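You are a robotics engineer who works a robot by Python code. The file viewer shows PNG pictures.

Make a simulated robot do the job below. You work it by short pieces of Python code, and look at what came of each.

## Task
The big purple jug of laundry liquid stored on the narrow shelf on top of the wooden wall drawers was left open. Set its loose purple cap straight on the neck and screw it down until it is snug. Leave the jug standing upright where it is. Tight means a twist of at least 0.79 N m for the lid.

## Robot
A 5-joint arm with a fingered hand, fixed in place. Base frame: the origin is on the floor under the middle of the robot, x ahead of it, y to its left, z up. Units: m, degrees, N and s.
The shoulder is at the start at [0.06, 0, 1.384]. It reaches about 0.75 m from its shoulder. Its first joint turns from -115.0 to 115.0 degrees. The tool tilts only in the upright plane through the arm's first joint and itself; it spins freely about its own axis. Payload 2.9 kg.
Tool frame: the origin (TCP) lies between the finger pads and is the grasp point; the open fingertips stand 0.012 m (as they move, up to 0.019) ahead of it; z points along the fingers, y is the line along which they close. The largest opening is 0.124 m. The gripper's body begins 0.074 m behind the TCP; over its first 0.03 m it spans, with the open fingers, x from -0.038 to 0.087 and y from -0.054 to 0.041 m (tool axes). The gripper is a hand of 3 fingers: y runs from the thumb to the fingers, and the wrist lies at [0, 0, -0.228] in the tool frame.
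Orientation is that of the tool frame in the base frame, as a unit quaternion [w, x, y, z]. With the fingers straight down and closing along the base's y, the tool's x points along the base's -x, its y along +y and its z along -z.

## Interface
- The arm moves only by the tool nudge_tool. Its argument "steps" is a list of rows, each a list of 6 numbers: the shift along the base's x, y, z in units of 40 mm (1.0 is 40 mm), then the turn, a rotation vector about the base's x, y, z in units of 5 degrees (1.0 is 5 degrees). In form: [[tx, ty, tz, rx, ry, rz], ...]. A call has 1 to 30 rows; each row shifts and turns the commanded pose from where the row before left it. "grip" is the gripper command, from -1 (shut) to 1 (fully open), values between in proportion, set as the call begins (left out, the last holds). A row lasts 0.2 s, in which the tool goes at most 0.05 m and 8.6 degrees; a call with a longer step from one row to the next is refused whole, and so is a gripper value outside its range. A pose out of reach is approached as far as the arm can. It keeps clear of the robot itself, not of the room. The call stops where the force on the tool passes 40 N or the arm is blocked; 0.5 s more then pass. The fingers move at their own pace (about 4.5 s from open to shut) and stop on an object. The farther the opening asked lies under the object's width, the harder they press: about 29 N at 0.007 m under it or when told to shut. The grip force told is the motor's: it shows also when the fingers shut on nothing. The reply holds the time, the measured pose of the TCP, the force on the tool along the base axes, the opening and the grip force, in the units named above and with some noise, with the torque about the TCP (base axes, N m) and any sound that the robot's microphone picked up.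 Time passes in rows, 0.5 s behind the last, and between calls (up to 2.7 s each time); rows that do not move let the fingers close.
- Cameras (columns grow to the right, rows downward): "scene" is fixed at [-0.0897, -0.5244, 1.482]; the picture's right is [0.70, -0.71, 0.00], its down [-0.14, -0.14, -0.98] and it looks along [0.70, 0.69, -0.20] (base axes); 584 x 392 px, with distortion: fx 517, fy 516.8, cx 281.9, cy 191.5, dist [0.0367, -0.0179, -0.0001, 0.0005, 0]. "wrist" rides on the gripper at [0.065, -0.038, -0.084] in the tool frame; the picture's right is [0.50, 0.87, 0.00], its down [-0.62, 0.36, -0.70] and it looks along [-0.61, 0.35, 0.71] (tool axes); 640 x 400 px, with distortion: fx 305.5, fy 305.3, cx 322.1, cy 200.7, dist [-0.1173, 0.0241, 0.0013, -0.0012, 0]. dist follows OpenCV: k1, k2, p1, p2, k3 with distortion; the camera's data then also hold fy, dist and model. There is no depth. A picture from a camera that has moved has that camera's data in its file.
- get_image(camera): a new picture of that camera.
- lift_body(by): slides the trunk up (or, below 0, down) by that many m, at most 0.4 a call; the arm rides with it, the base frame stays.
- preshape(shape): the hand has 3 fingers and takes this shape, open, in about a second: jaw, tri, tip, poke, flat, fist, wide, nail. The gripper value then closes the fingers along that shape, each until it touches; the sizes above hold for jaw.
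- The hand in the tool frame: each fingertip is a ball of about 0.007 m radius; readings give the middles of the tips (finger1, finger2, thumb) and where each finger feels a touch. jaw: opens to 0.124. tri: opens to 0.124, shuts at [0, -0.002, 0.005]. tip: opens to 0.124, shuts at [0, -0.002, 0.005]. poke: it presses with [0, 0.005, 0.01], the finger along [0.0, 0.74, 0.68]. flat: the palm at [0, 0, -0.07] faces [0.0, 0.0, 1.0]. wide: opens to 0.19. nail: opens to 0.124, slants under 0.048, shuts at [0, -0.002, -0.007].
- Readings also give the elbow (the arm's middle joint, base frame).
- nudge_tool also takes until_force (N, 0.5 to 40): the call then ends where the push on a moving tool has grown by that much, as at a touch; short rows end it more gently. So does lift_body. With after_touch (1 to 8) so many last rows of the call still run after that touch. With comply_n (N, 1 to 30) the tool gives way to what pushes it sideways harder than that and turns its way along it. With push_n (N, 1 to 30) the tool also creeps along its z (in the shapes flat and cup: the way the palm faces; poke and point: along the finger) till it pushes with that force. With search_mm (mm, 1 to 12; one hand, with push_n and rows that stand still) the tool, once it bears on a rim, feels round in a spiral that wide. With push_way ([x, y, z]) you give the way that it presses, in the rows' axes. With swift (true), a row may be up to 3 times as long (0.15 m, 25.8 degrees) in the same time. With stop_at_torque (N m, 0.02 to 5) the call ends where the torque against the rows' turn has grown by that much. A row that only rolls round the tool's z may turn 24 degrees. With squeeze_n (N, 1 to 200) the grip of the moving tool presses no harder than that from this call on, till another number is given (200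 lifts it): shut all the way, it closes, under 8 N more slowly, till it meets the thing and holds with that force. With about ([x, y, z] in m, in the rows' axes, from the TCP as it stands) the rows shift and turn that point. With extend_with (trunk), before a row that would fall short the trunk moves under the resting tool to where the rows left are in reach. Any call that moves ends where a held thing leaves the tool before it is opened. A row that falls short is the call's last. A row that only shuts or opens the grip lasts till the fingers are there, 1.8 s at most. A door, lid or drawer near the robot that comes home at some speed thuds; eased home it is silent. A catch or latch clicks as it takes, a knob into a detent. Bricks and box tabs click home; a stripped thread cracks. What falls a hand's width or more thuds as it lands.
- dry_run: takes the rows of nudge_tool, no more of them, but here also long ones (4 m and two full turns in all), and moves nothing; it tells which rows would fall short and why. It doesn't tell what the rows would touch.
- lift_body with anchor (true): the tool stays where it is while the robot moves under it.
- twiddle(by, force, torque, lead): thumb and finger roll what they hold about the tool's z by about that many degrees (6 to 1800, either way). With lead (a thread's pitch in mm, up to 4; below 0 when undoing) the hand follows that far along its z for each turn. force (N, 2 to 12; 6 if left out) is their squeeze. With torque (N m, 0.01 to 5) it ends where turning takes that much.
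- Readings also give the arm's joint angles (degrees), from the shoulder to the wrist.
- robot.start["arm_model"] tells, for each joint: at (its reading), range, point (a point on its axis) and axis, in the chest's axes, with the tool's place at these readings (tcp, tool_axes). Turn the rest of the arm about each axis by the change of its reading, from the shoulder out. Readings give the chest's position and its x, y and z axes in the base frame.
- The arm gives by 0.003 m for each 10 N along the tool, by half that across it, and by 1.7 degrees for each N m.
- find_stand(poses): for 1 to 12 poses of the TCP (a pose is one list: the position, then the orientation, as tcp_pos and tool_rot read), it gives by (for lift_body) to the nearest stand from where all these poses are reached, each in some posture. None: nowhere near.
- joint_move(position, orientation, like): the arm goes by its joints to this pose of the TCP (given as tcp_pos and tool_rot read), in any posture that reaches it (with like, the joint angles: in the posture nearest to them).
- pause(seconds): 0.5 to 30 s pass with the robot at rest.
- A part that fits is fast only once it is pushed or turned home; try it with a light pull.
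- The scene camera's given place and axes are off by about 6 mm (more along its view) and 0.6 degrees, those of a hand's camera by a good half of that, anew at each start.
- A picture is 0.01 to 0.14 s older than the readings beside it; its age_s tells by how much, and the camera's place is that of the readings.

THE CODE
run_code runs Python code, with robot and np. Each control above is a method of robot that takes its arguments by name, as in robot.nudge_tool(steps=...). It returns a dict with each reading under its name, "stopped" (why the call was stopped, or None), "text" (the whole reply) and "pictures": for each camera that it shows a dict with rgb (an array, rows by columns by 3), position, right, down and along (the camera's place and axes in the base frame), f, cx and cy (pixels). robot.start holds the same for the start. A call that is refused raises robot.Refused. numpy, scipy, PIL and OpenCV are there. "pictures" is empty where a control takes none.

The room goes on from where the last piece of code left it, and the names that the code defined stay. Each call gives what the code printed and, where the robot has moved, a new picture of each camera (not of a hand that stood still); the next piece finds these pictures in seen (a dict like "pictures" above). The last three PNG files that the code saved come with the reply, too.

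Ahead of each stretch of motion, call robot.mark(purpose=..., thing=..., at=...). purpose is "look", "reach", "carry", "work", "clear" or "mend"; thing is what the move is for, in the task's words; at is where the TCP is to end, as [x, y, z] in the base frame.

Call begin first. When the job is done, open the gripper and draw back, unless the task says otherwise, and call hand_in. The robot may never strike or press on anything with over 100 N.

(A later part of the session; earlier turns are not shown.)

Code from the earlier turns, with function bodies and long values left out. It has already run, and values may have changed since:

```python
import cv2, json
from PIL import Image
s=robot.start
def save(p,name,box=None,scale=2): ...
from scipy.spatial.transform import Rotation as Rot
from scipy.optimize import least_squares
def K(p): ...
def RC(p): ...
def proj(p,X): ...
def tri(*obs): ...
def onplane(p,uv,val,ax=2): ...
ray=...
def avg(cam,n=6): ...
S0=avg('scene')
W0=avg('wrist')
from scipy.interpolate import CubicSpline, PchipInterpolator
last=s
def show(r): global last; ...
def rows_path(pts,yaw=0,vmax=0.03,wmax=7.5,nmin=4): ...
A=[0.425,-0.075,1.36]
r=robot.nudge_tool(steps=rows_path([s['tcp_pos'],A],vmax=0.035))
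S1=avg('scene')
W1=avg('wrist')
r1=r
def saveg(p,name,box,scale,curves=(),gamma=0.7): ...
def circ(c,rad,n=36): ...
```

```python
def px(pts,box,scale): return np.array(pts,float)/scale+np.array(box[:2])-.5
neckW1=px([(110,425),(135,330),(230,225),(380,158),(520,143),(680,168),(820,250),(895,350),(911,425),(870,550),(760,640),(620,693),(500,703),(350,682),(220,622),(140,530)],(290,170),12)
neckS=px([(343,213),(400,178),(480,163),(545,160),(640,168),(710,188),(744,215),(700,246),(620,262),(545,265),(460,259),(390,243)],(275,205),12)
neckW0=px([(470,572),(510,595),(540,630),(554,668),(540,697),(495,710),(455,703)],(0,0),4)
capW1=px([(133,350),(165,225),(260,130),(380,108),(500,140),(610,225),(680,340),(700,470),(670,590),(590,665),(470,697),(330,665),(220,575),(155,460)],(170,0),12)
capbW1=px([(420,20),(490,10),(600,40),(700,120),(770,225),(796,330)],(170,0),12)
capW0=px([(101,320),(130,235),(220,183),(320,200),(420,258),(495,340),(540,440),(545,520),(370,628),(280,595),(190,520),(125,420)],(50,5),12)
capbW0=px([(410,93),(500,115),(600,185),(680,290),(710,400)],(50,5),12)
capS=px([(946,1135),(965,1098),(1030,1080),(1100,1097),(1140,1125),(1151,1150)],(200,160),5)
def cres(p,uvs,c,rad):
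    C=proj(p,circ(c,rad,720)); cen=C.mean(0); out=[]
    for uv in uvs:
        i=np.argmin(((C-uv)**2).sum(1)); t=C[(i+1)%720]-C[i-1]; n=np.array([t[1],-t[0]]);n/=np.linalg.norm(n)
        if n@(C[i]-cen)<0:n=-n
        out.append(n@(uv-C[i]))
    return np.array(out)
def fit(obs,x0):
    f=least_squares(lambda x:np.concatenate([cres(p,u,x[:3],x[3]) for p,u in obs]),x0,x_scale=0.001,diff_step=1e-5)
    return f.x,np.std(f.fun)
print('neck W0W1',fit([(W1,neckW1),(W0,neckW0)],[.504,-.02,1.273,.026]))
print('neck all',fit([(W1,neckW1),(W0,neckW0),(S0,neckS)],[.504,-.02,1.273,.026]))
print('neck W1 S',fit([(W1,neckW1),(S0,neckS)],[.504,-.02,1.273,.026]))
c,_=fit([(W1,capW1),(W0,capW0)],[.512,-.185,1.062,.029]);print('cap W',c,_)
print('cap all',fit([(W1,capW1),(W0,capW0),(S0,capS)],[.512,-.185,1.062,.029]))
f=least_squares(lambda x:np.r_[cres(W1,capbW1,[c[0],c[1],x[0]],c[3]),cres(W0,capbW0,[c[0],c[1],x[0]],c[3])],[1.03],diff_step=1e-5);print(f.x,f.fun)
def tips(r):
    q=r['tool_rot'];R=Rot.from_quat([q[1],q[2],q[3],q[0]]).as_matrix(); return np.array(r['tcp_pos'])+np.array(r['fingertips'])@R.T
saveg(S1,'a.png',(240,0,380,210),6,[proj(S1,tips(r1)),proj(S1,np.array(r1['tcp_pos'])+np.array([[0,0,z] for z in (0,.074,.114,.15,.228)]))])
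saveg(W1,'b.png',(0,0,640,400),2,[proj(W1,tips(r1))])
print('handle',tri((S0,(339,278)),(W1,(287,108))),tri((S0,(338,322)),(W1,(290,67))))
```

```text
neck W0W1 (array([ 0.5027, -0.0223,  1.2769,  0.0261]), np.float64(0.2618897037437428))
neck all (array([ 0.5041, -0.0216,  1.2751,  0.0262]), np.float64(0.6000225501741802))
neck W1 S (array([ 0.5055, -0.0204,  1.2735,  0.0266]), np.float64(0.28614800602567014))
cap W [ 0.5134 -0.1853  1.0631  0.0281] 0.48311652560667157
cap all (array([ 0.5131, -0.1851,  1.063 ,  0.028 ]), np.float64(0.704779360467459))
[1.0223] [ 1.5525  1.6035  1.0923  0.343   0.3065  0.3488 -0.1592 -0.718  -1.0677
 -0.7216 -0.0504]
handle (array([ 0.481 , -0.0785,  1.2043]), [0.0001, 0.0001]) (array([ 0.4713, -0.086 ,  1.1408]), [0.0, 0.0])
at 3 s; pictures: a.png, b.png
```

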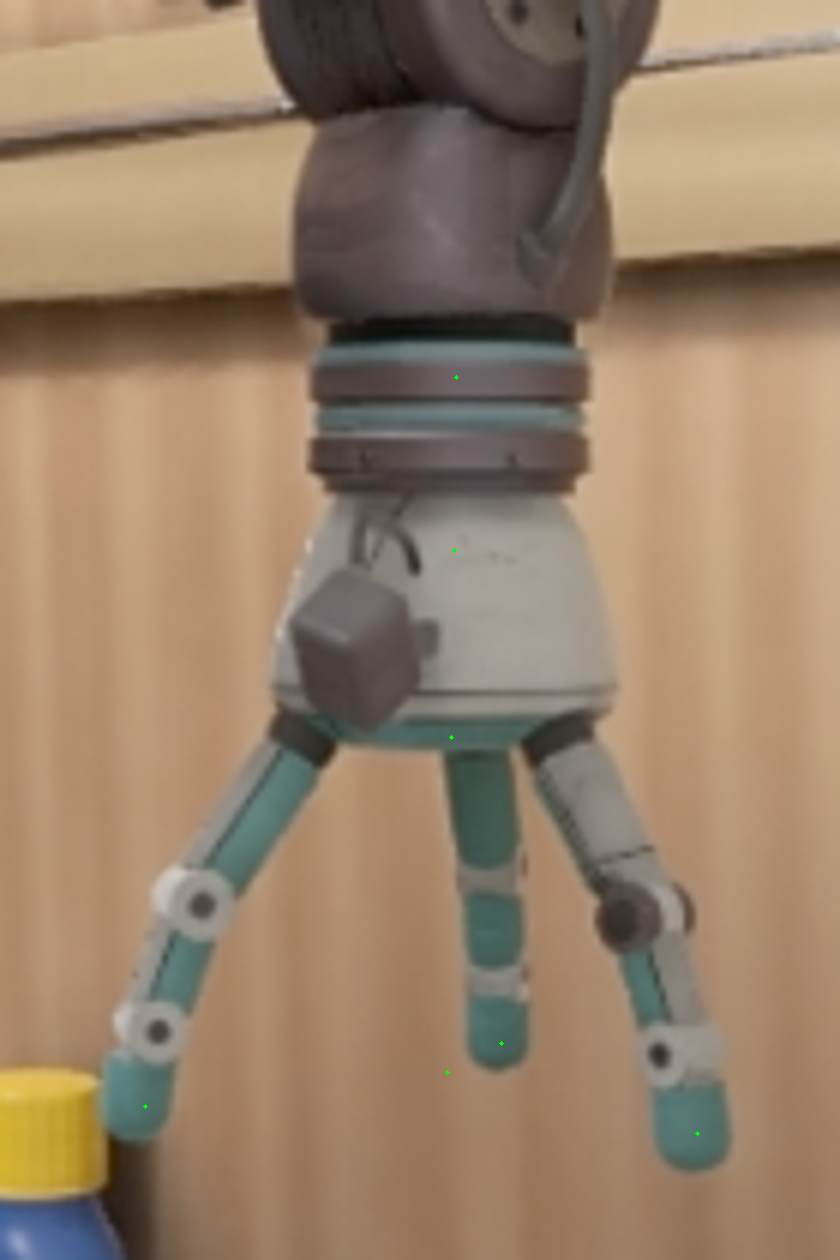

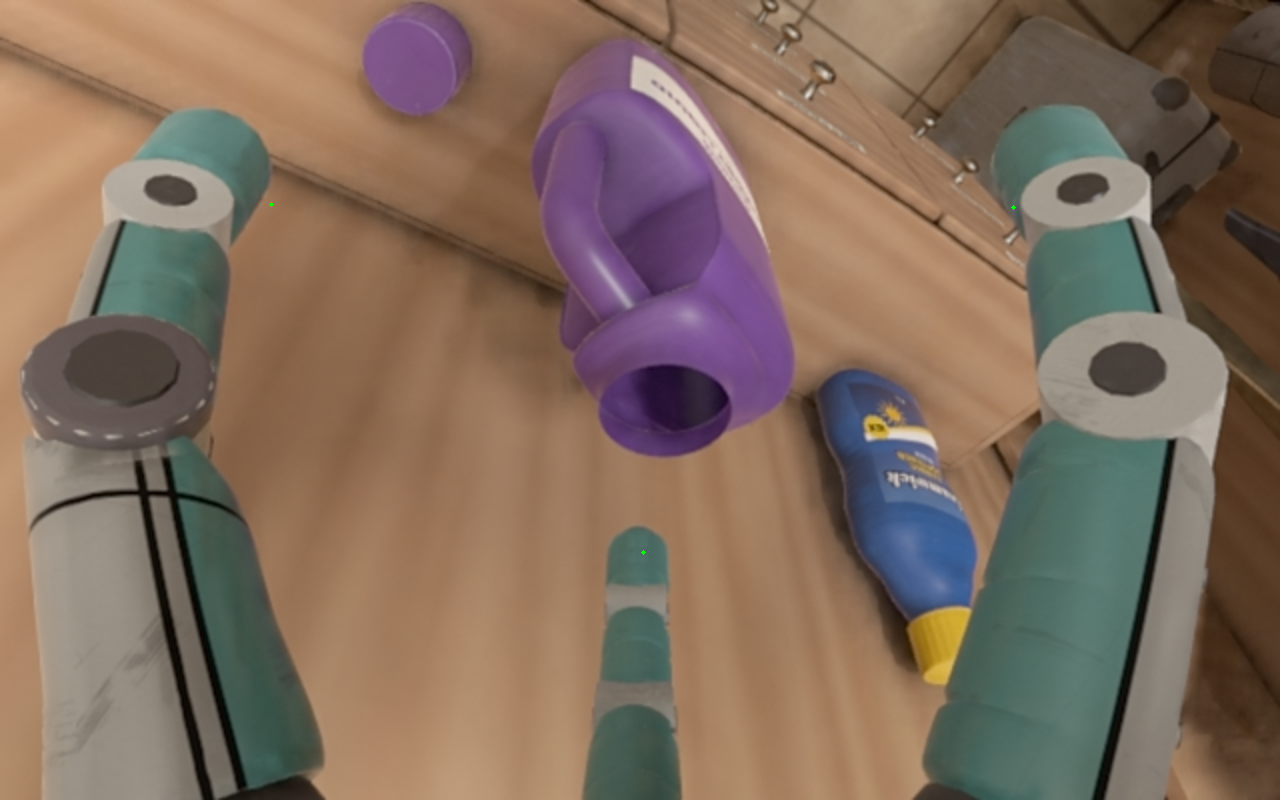

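```python
robot.mark(purpose='reach',thing='purple cap',at=[0.513,-0.185,1.053])
r=robot.nudge_tool(steps=rows_path([last['tcp_pos'],[0.475,-0.165,1.305],[0.510,-0.185,1.21],[0.513,-0.185,1.105]],vmax=0.035),grip=0.4); show(r)
r2=r;S2=avg('scene');W2=avg('wrist')
saveg(W2,'a.png',(0,0,640,400),2,[proj(W2,tips(r2)),proj(W2,circ(c[:3],c[3]))])
saveg(S2,'b.png',(330,180,510,392),5,[proj(S2,tips(r2))])
```

```text
t: 6.6
tcp_pos: [0.5125, -0.185, 1.1037]
tool_rot: [0.0, 0.0, 1.0, 0.0]
contact_force: [-0.3, -0.5, 0.0]
moment: [0.0, 0.02, 0.01]
opening: 0.0852
gripper_force: 0.1
shape: jaw
fingertips: [[0.0434, 0.0255, 0.0052], [-0.043, 0.0249, 0.005], [0.0003, -0.0504, 0.0053]]
joint angles: [22.5, 71.7, 0.0, 56.4, 0.0, 51.8, -112.4]
elbow: [0.3285, -0.1097, 1.4463]
joints allow a turn about the tool's z of: [280.0, -60.0]
trunk travel left (down, up): [-0.925, 0.065]
chest position: [0.0017, 0.0003, 1.3847]
chest axes: [[1.0, 0.0, -0.0011], [0.0, 1.0, -0.0003], [0.0011, 0.0003, 1.0]]
at 7 s; pictures: scene, wrist, a.png, b.png
```

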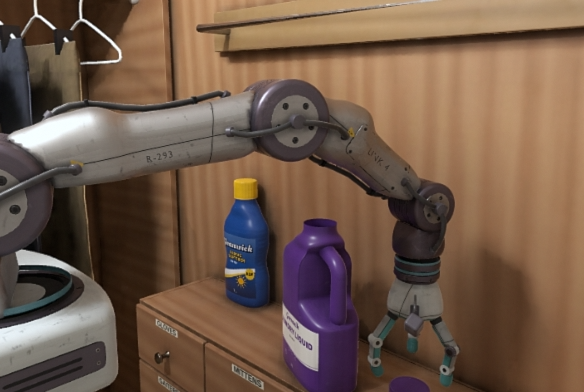

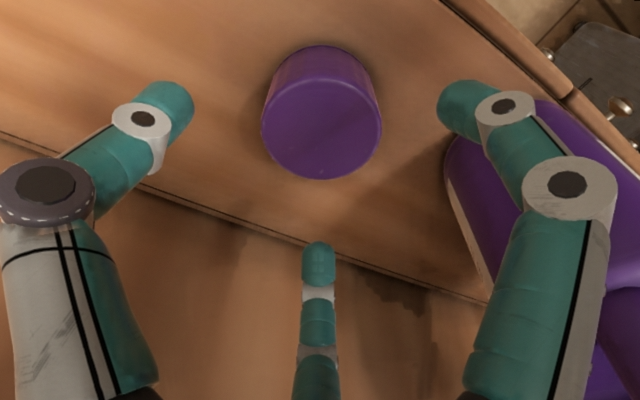

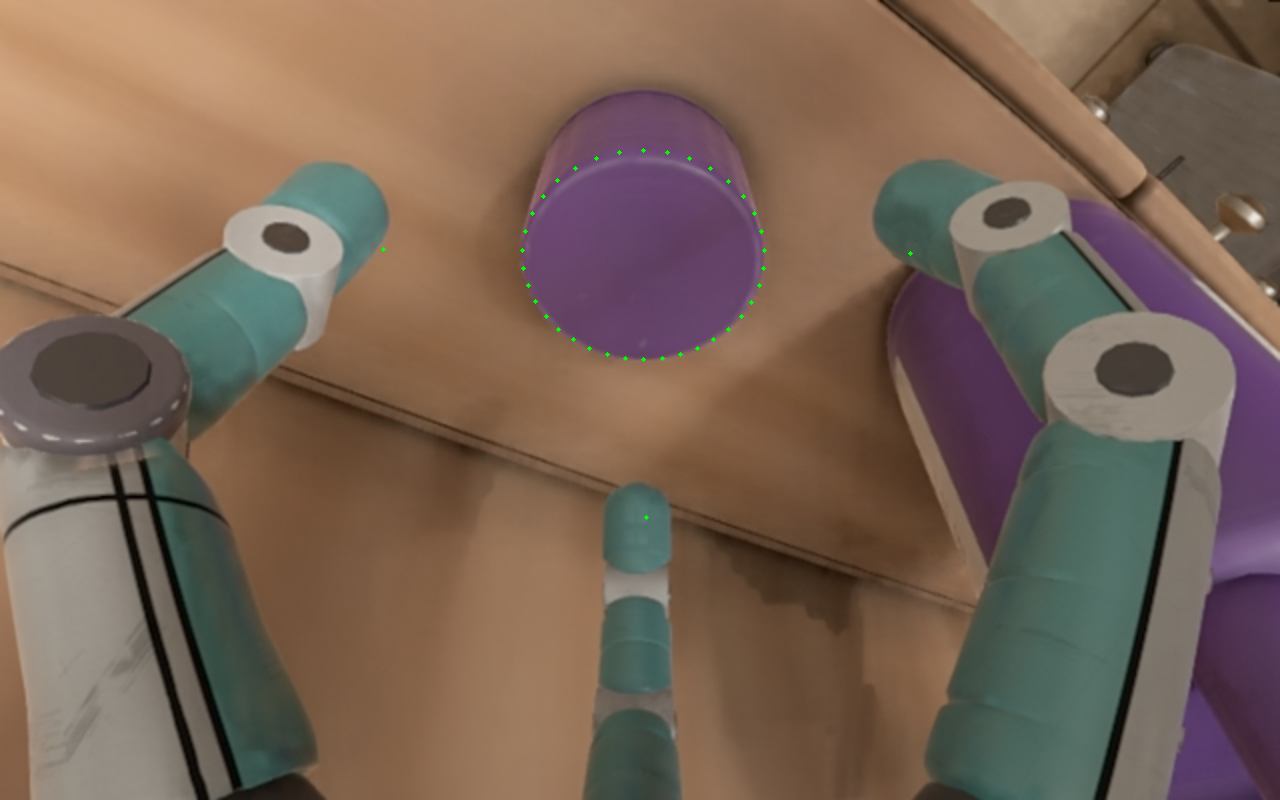

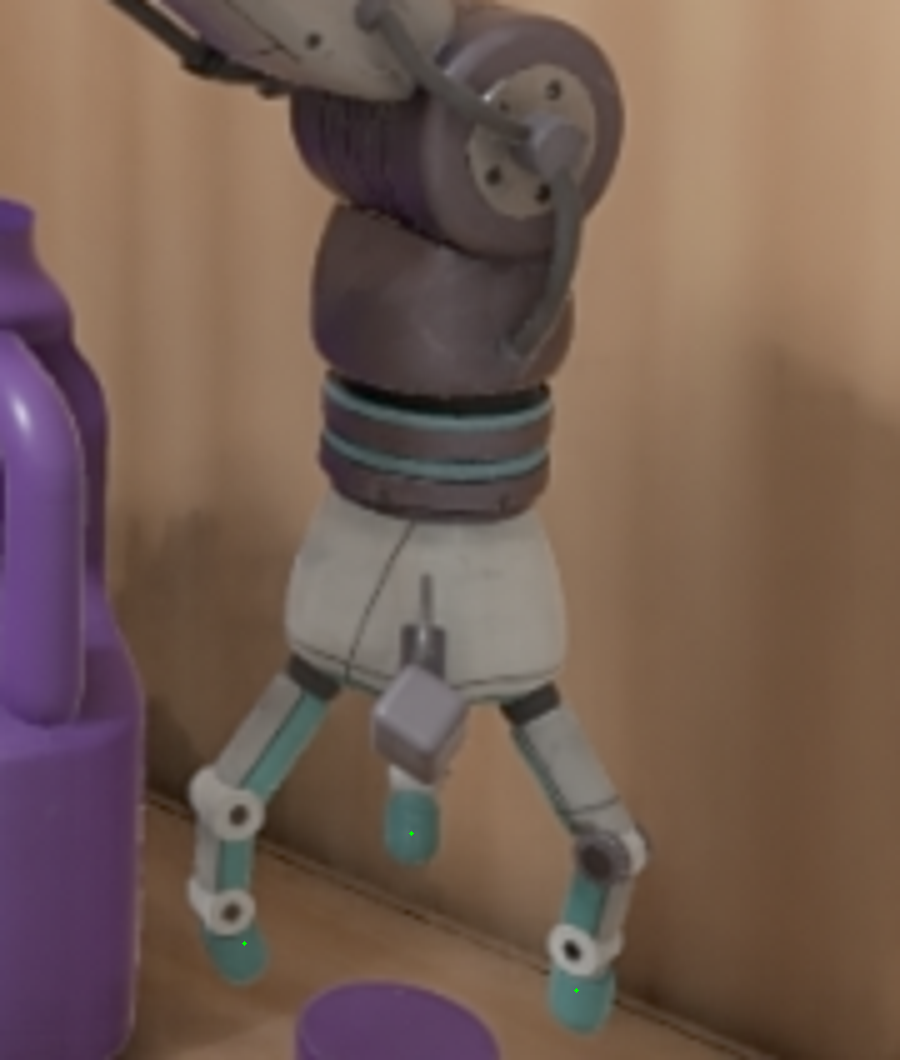

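```python
saveg(W2,'a.png',(100,65,210,165),10)
saveg(W2,'b.png',(425,65,545,165),10)
saveg(W2,'c.png',(250,35,395,310),5)
```

```text
at 7 s; pictures: a.png, b.png, c.png
```

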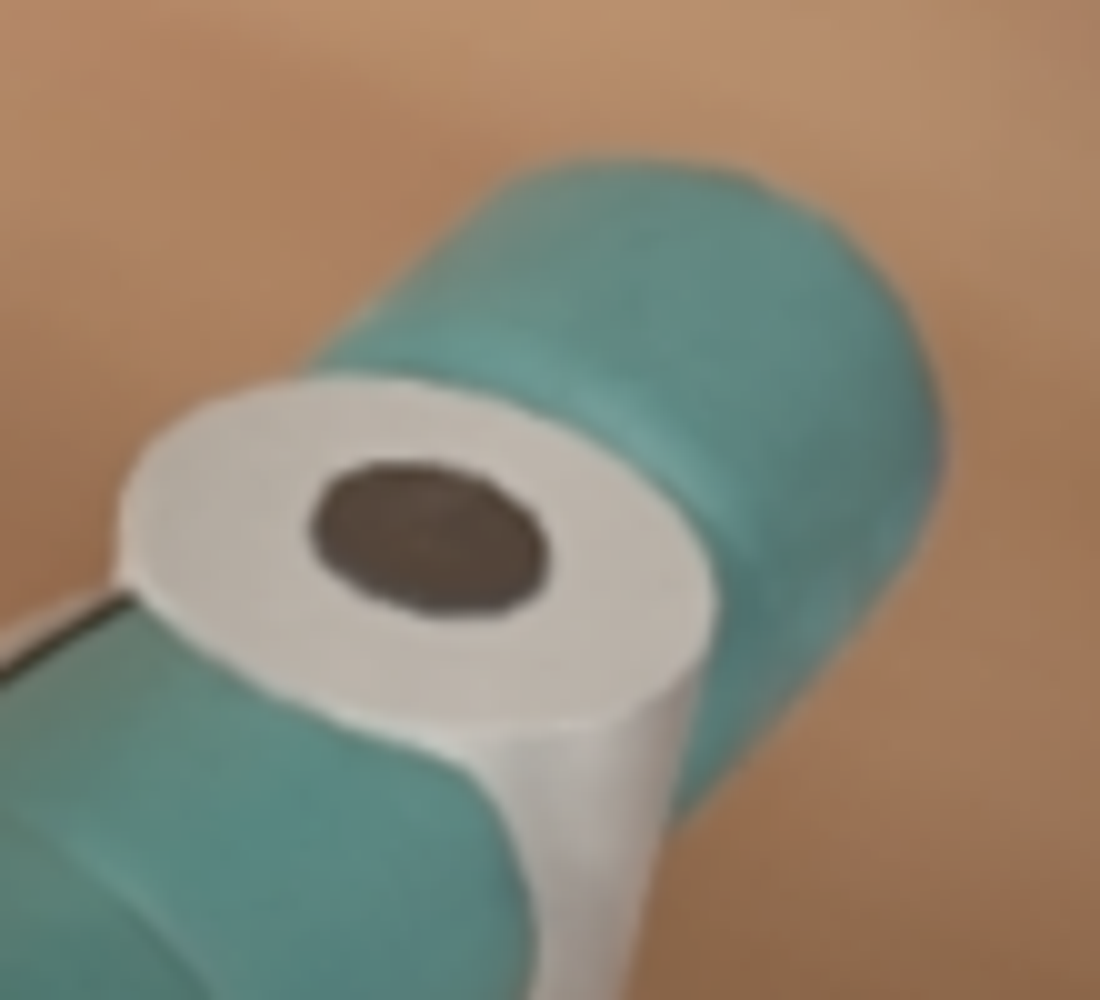

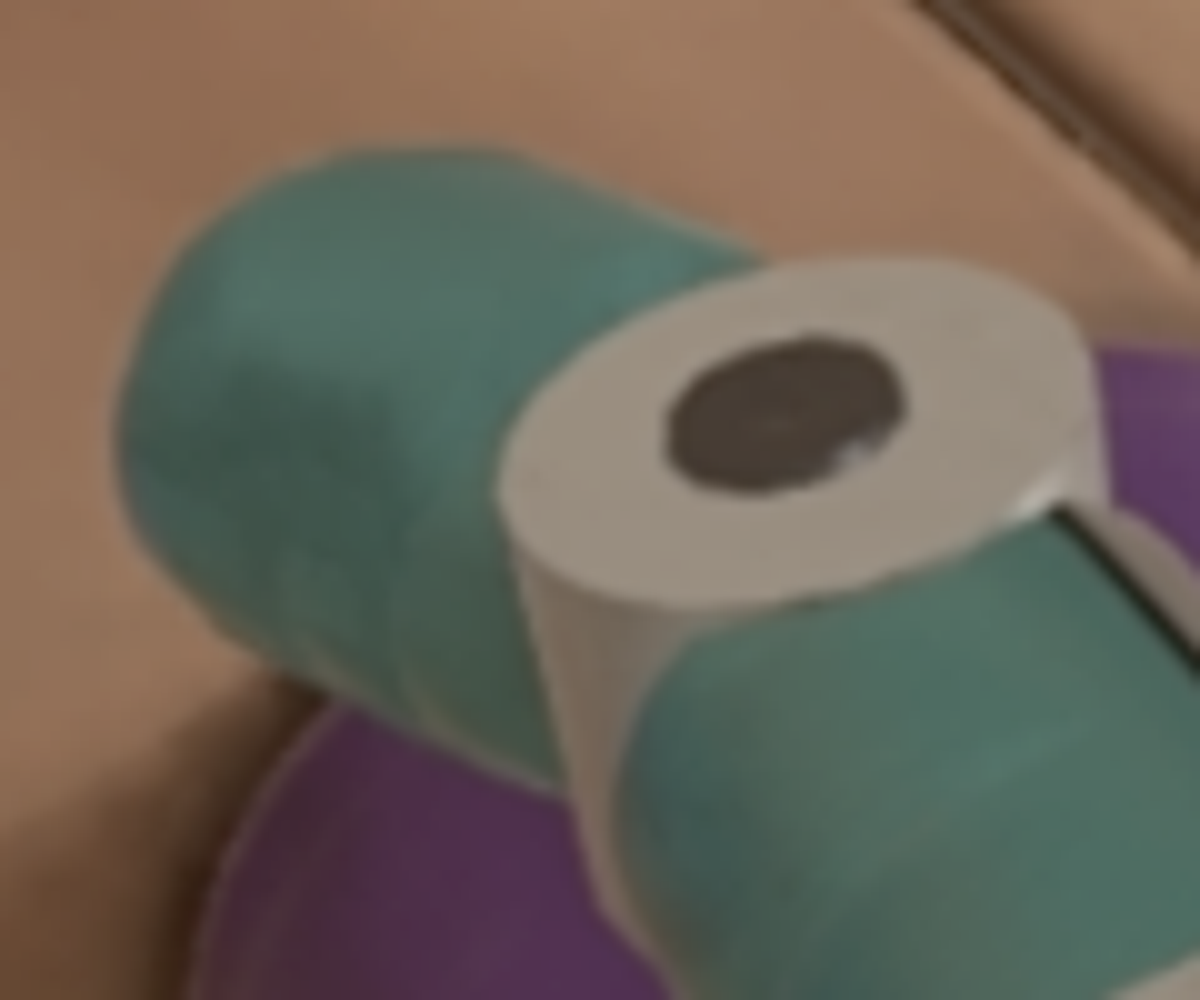

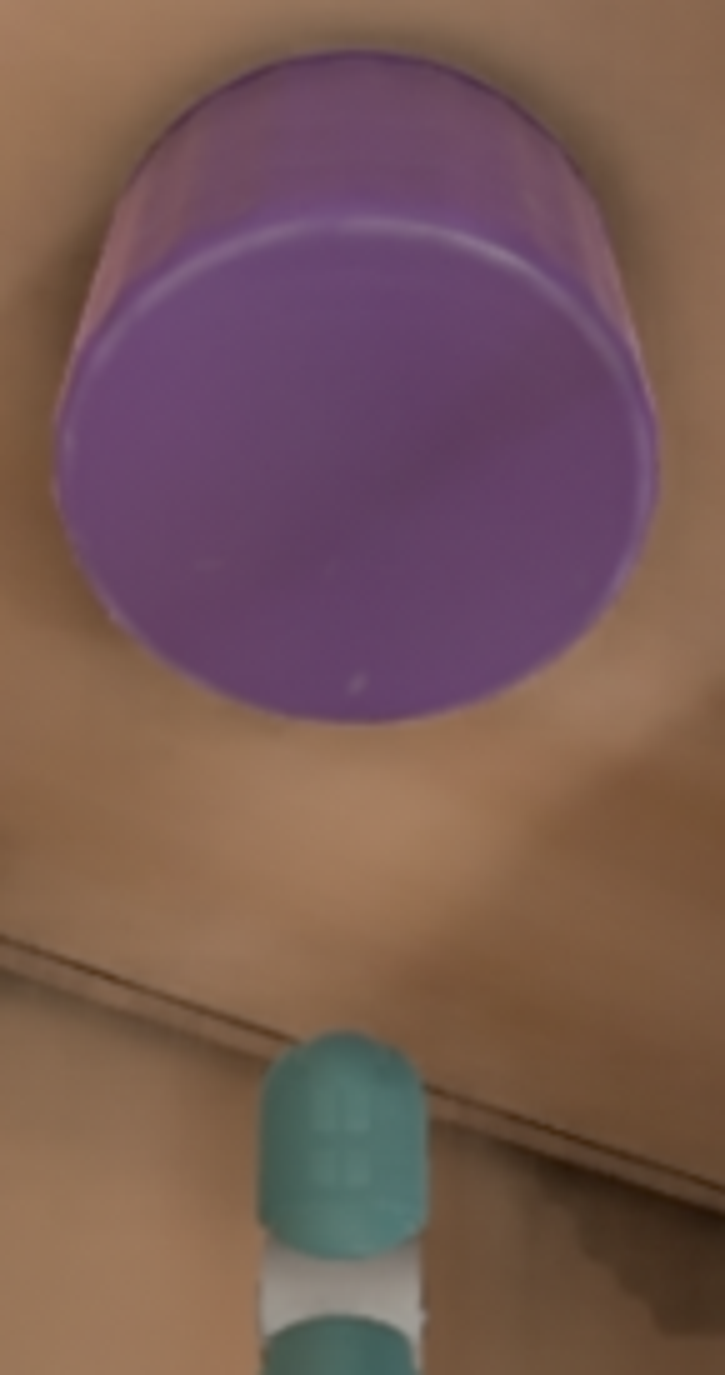

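```python
from scipy.ndimage import map_coordinates
def outline(p,cen,a0,a1,rmax,n=9,chan=lambda a:(a[...,1]-a[...,0])):
    im=chan(np.asarray(p['rgb'],float)); out=[]
    for a in np.radians(np.linspace(a0,a1,n)):
        t=np.arange(0.35*rmax,rmax,0.1); d=np.array([np.cos(a),np.sin(a)])
        v=map_coordinates(im,[cen[1]+t*d[1],cen[0]+t*d[0]],order=3)
        from scipy.ndimage import gaussian_filter1d
        g=gaussian_filter1d(v,7,order=1,mode='nearest'); out.append(np.array(cen)+t[np.argmin(g)]*d)
    return np.array(out)
tipobs=[] # cam, picture, point, index, outline
def add(cam,p,r,i,cen,a0,a1,rm): tipobs.append((cam,p,tips(r)[i],i,outline(p,cen,a0,a1,rm)))
add('w',W2,r2,2,(165,108),-125,30,40);add('w',W2,r2,0,(466,107),-220,-75,40);add('w',W2,r2,1,(318,258),-180,0,24)
add('w',W1,r1,2,(105,82),-130,15,40);add('w',W1,r1,0,(526,80),-195,-50,40);add('w',W1,r1,1,(318,278),-180,0,22)
add('s',S0,s,0,(90,111),0,180,10);add('s',S0,s,2,(171.5,113),0,120,10)
add('s',S1,r1,0,(262.5,184),0,120,10);add('s',S1,r1,1,(322.5,173),0,180,9);add('s',S1,r1,2,(355,188.5),0,180,10)
add('s',S2,r2,0,(377,370.5),-20,160,9);add('s',S2,r2,1,(412,347),0,180,9);add('s',S2,r2,2,(445.5,380),0,180,10)
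capW2=px([(55,470),(80,345),(170,258),(270,220),(360,210),(470,228),(570,280),(640,375),(659,470),(635,575),(560,660),(460,710),(360,724),(250,708),(150,655),(80,570)],(250,35),5)
capbW2=px([(130,180),(190,108),(270,63),(360,49),(450,66),(530,112),(585,185)],(250,35),5)
def corr(p,e):
    q=dict(p);R=RC(p); q['position']=np.array(p['position'])+R.T@e[:3]
    R2=Rot.from_rotvec(e[3:6]).as_matrix().T@R; q['right'],q['down'],q['along']=R2; return q
def sres(p,X,rad,uvs):
    v=X-p['position'];D=np.linalg.norm(v)
    return np.array([ (np.arccos(np.clip(ray(p,uv)[1]@v/D,-1,1))-np.arcsin(rad/D))*D for uv in uvs])
feats=[[('s',S0,(318.3,333)),('w',W0,(135.2,43.5)),('w',W1,(315.3,43.5))],
       [('s',S0,(317.7,370.7)),('w',W0,(154.5,30)),('w',W1,(316,27.3))],
       [('w',W0,(266,31.5)),('w',W1,(410.5,36))],
       [('s',S0,(157.5,357.3)),('w',W0,(378,95.5)),('w',W1,(483.5,84))],
       [('w',W0,(83.3,53.3)),('w',W1,(208.3,52.2)),('w',W2,(321.2,171))]]
def resid(x):
    e={'w':x[:6],'s':x[6:12]};nk=x[12:16];cp=x[16:21];rf,rt=x[21:23];o=[]
    o.append(x[:6]/np.array([.0035,.0035,.008,.006,.006,.006]));o.append(x[6:12]/np.array([.006,.006,.012,.01,.01,.01]))
    o.append((x[21:23]-0.0075)/0.001)
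    for cam,p,X,i,uv in tipobs: o.append(sres(corr(p,e[cam]),X,rt if i==2 else rf,uv)/0.0012)
    for cam,p,u,sg in [('w',W1,neckW1,.6),('w',W0,neckW0,1),('s',S0,neckS,.5)]: o.append(cres(corr(p,e[cam]),u,nk[:3],nk[3])/sg)
    for cam,p,u in [('w',W1,capW1),('w',W0,capW0),('w',W2,capW2),('s',S0,capS)]: o.append(cres(corr(p,e[cam]),u,cp[:3],cp[3])/1.2)
    for cam,p,u in [('w',W1,capbW1),('w',W0,capbW0),('w',W2,capbW2)]: o.append(cres(corr(p,e[cam]),u,[cp[0],cp[1],cp[4]],cp[3]+.0005)/2)
    for k,f in enumerate(feats):
        for cam,p,uv in f: o.append((proj(corr(p,e[cam]),x[23+3*k:26+3*k])[0]-uv)/1.0)
    return np.concatenate(o)
x0=np.r_[np.zeros(12),[.505,-.02,1.273,.026],[.513,-.185,1.063,.028,1.025],[.0075,.008],np.concatenate([tri(*[(p,uv) for _,p,uv in f])[0] for f in feats])]
def jac(x):
    r0=resid(x);return np.array([(resid(x+1e-5*np.eye(len(x))[i])-r0)/1e-5 for i in range(len(x))]).T
F=least_squares(resid,x0,jac=jac,x_scale=0.001,max_nfev=15);x=F.x
sd=np.sqrt(np.diag(np.linalg.inv(F.jac.T@F.jac)))
print('w',x[:6],'\ns',x[6:12],'\nneck',x[12:16],sd[12:16],'\ncap',x[16:21],sd[16:21],x[21:23],np.std(F.fun))
for cam,p,X,i,uv in tipobs: print(cam,i,np.round(1000*sres(corr(p,x[:6] if cam=='w' else x[6:12]),X,x[22] if i==2 else x[21],uv),1))
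print(F.fun[-28:])
```

```text
w [ 0.0019  0.0007  0.012  -0.0156  0.0011  0.0123] 
s [ 0.0052 -0.0107  0.0066 -0.016  -0.0063 -0.0053] 
neck [ 0.5134 -0.0134  1.2693  0.0265] [0.0007 0.0006 0.0006 0.0002] 
cap [ 0.525  -0.1757  1.051   0.0293  1.011 ] [0.0008 0.0005 0.0013 0.0003 0.002 ] [0.0077 0.008 ] 1.8213267038809358
w 2 [-0.   0.  -0.1  0.   0.1  0.1 -0.1 -0.2 -0.5]
w 0 [-0.1  0.3  0.4  0.2  0.4  0.4  0.3  0.1  0.3]
w 1 [ 0.3  0.3  0.1 -0.5 -0.5 -0.8 -0.4 -0.4 -0.4]
w 2 [-0.   0.1  0.3  0.6  0.9  0.9  0.8  0.8  0.5]
w 0 [-0.6 -0.7 -0.6 -0.5 -0.4 -0.3 -0.2  0.2  0.7]
w 1 [-0.1 -0.6 -1.2 -1.7 -1.6 -1.4 -0.8 -0.1  0.4]
s 0 [ 0.9  0.9  1.3  1.3  0.8  0.4  0.3 -0.6 -1.2]
s 2 [ 0.2  0.3  0.6  0.8  0.5 -0.1 -0.3 -0.4 -0.6]
s 0 [-1.1 -1.2 -0.9 -0.8 -0.4 -0.1 -0.   0.2  0.7]
s 1 [-1.2 -0.8 -0.6 -0.3  0.1  0.4  0.7  1.   1. ]
s 2 [-1.1 -1.1 -0.9 -1.  -1.1 -0.7 -0.2  0.4  0.8]
s 0 [-0.5  0.   0.6  0.9  1.4  1.8  1.3  0.8  0.5]
s 1 [ 0.6  0.7  0.7  0.5  0.5  0.2 -0.1 -0.3 -0.6]
s 2 [ 1.7  1.3  1.   1.1  0.3 -0.4 -1.  -1.4 -2. ]
[-1.2339  0.4086 -0.391  -0.0753 -0.4988  0.4653 -1.2614  0.2896 -0.3237
 -0.0349 -0.669   0.4211  0.0013 -0.1912 -0.0109  0.1638  6.2381 10.4598
 -7.4162 -9.4925 14.1275 16.4877 -0.5085  0.3463 -0.363   0.9012  0.3306
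 -0.5016]
at 7 s; pictures: none, as the robot has not moved
```

```python
feats[3]=feats[3][:2]
F=least_squares(resid,x,jac=jac,x_scale=0.001,max_nfev=15);x=F.x
sd=np.sqrt(np.diag(np.linalg.inv(F.jac.T@F.jac)))
print('w',x[:6],'\ns',x[6:12],'\nneck',x[12:16],sd[12:16],'\ncap',x[16:21],sd[16:21],x[21:23],np.std(F.fun))
print(F.fun[-26:])
ew,es=x[:6].copy(),x[6:12].copy()
Sc=corr(S0,es)
zs=x[20]
for uv in [(360,340),(470,385)]: print('back edge',onplane(Sc,uv,zs))
for uv in [(0,58),(210,146),(285,176)]: print('back edge w',onplane(corr(W0,ew),uv,zs))
for uv in [(0,138),(250,228),(440,293)]: print('back edge w2',onplane(corr(W2,ew),uv,zs))
for xb in (0.625,0.635,0.645):
    y=onplane(Sc,(228,30.5),xb,0)[1]
    print('rail end',onplane(Sc,(199.5,27.7),y,1))
```

```text
w [ 0.0029  0.002   0.012  -0.0044 -0.0062  0.0037] 
s [ 0.004   0.0009  0.0048  0.0006 -0.0041 -0.0027] 
neck [ 0.5099 -0.0165  1.2719  0.026 ] [0.0006 0.0005 0.0006 0.0002] 
cap [ 0.521  -0.1787  1.058   0.0278  1.0189] [0.0008 0.0005 0.0012 0.0003 0.002 ] [0.0075 0.0079] 0.39469218401676226
[-0.3134  0.1702 -0.1904 -0.2268 -0.0685  0.3139 -0.1781  0.1751 -0.263
 -0.1087  0.0751  0.2398  0.0002 -0.1679 -0.0091  0.1438  0.9254 -0.1399
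  0.8409 -0.4655 -0.0786 -0.2499  0.0475  0.2624  0.0023 -0.0269]
back edge [ 0.6452 -0.0026  1.0189]
back edge [ 0.6497 -0.2108  1.0189]
back edge w [ 0.6441 -0.3313  1.0189]
back edge w [0.6487 0.0612 1.0189]
back edge w [0.6459 0.2275 1.0189]
back edge w2 [ 0.6476 -0.3577  1.0189]
back edge w2 [ 0.6483 -0.1733  1.0189]
back edge w2 [0.6516 0.0448 1.0189]
rail end [0.5533 0.339  1.59  ]
rail end [0.5623 0.3512 1.5916]
rail end [0.5713 0.3633 1.5931]
at 7 s; pictures: none, as the robot has not moved
```

```python
neck=x[12:15].copy();cap=x[16:21].copy()
G=[0.521,-0.1787,1.048]
robot.mark(purpose='reach',thing='purple cap',at=G)
r=robot.nudge_tool(steps=rows_path([last['tcp_pos'],[0.520,-0.1795,1.078],G],vmax=0.014),grip=0.2); show(r)
r3=r;W3=avg('wrist',3)
saveg(W3,'a.png',(0,0,640,400),2,[proj(corr(W3,ew),tips(r3)),proj(corr(W3,ew),circ(cap[:3],cap[3]))])
if r['stopped'] is None and np.linalg.norm(r['contact_force'])<4:
    r=robot.nudge_tool(steps=[[0]*6],grip=-1); show(r)
    r4=r;W4=avg('wrist')
    saveg(W4,'b.png',(0,0,640,400),2,[proj(corr(W4,ew),tips(r4)),proj(corr(W4,ew),circ(cap[:3],cap[3])),proj(corr(W4,ew),circ([cap[0],cap[1],cap[4]],cap[3]))])
```

```text
t: 8.4
tcp_pos: [0.5234, -0.1781, 1.049]
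tool_rot: [0.0, 0.0, 1.0, 0.0]
contact_force: [-1.1, -0.1, -0.4]
moment: [0.0, 0.01, 0.0]
opening: 0.0754
gripper_force: 0.1
shape: jaw
fingertips: [[0.0384, 0.0226, 0.0053], [-0.0387, 0.0223, 0.0053], [-0.0004, -0.0444, 0.0049]]
joint angles: [21.1, 82.3, 0.0, 45.6, 0.0, 52.0, -111.1]
elbow: [0.3345, -0.1029, 1.393]
joints allow a turn about the tool's z of: [280.0, -60.0]
trunk travel left (down, up): [-0.925, 0.065]
chest position: [0.0019, 0.0003, 1.3846]
chest axes: [[1.0, 0.0, -0.0012], [0.0, 1.0, -0.0003], [0.0012, 0.0003, 1.0]]
t: 12.7
tcp_pos: [0.5234, -0.1781, 1.0492]
tool_rot: [0.0, 0.0, 1.0, 0.0]
contact_force: [-0.2, -0.8, 1.9]
mean force: [-0.2, 0.04, 0.06]
moment: [0.02, 0.03, 0.02]
opening: 0.0142
gripper_force: 29.4
shape: jaw
fingertips: [[0.0136, 0.0069, 0.0031], [0.0005, -0.0012, -0.0004], [-0.0001, -0.0122, 0.004]]
touch: [[0.0112, 0.0071, 0.0021], [0.0017, -0.0049, 0.0076], [-0.0004, -0.009, 0.003]]
joint angles: [21.1, 82.4, 0.0, 45.3, 0.0, 52.2, -111.1]
elbow: [0.3369, -0.1055, 1.3929]
joints allow a turn about the tool's z of: [280.0, -60.0]
trunk travel left (down, up): [-0.925, 0.065]
chest position: [0.0017, 0.0003, 1.3847]
chest axes: [[1.0, 0.0, -0.0011], [0.0, 1.0, -0.0003], [0.0011, 0.0003, 1.0]]
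at 13 s; pictures: scene, wrist, a.png, b.png
```

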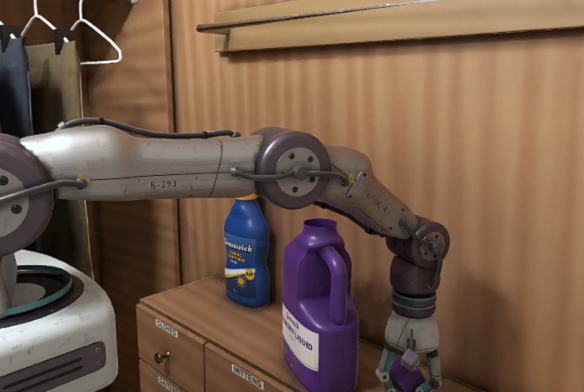

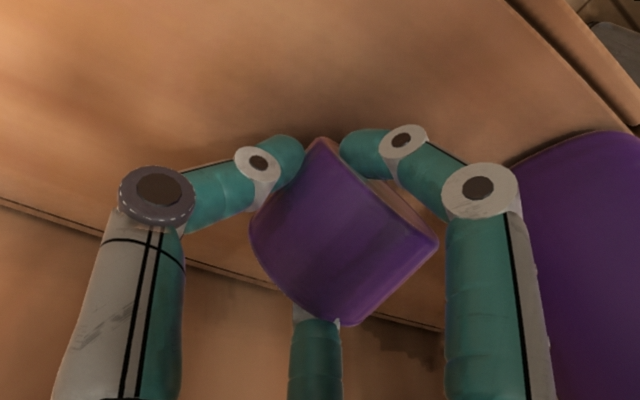

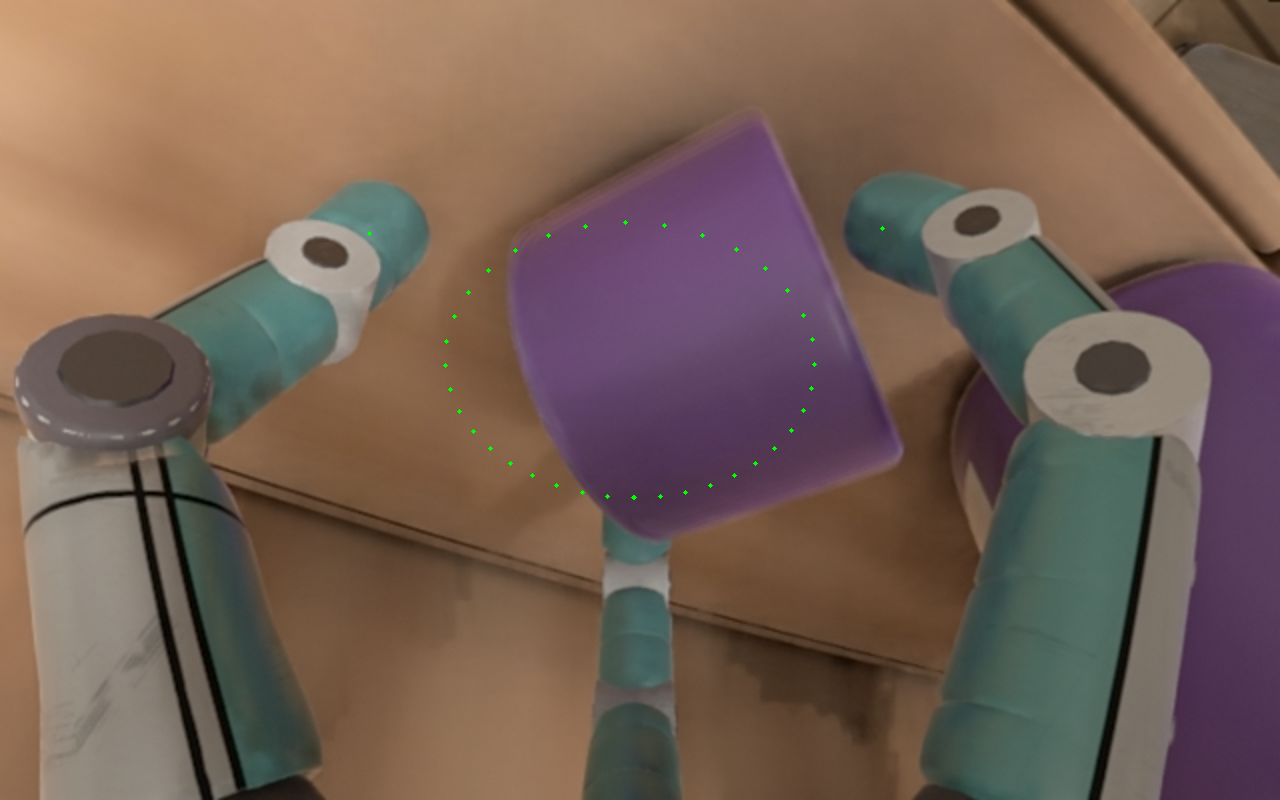

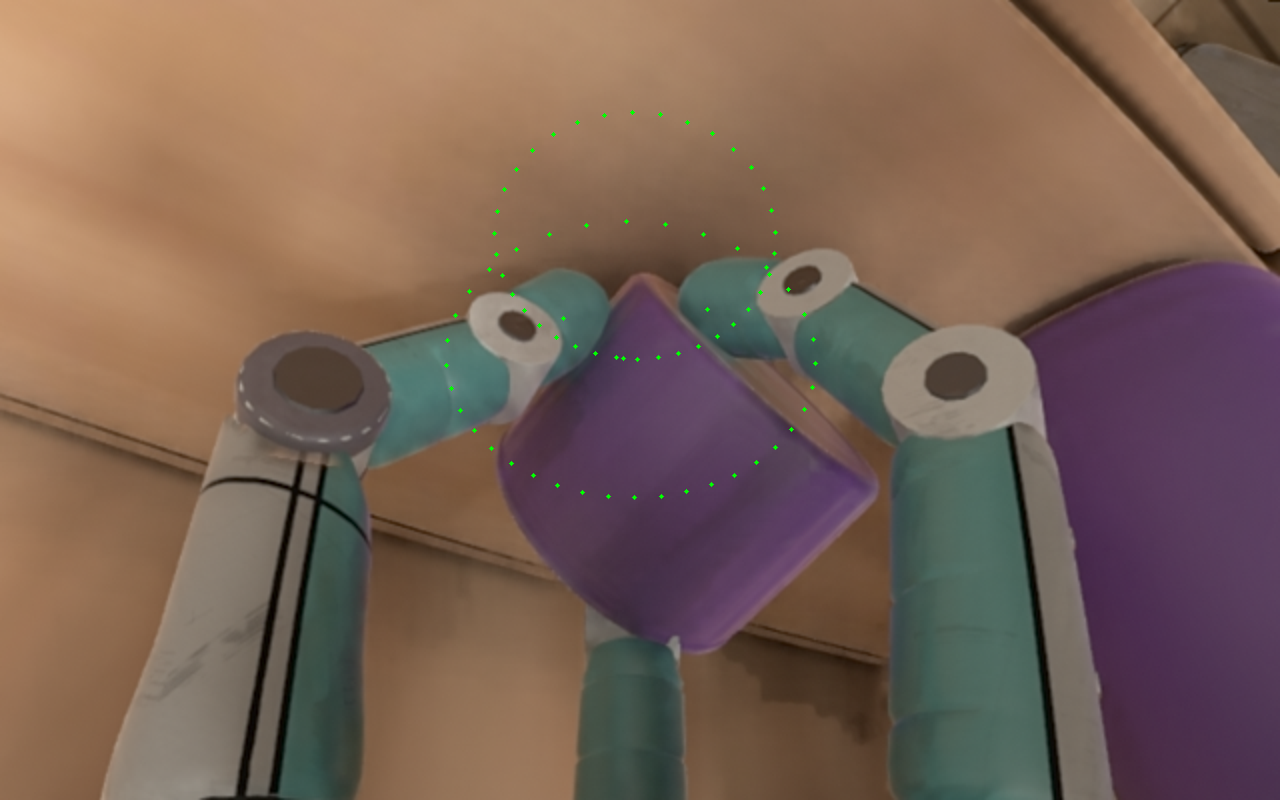

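```python
S4=avg('scene');W4b=avg('wrist')
print(np.abs(W4b['rgb']-W4['rgb']).max())
saveg(S4,'a.png',(360,310,460,392),12)
saveg(W4b,'b.png',(220,110,470,350),5)
saveg(W3,'c.png',(220,40,470,290),5)
```

```text
5.0
at 13 s; pictures: a.png, b.png, c.png
```

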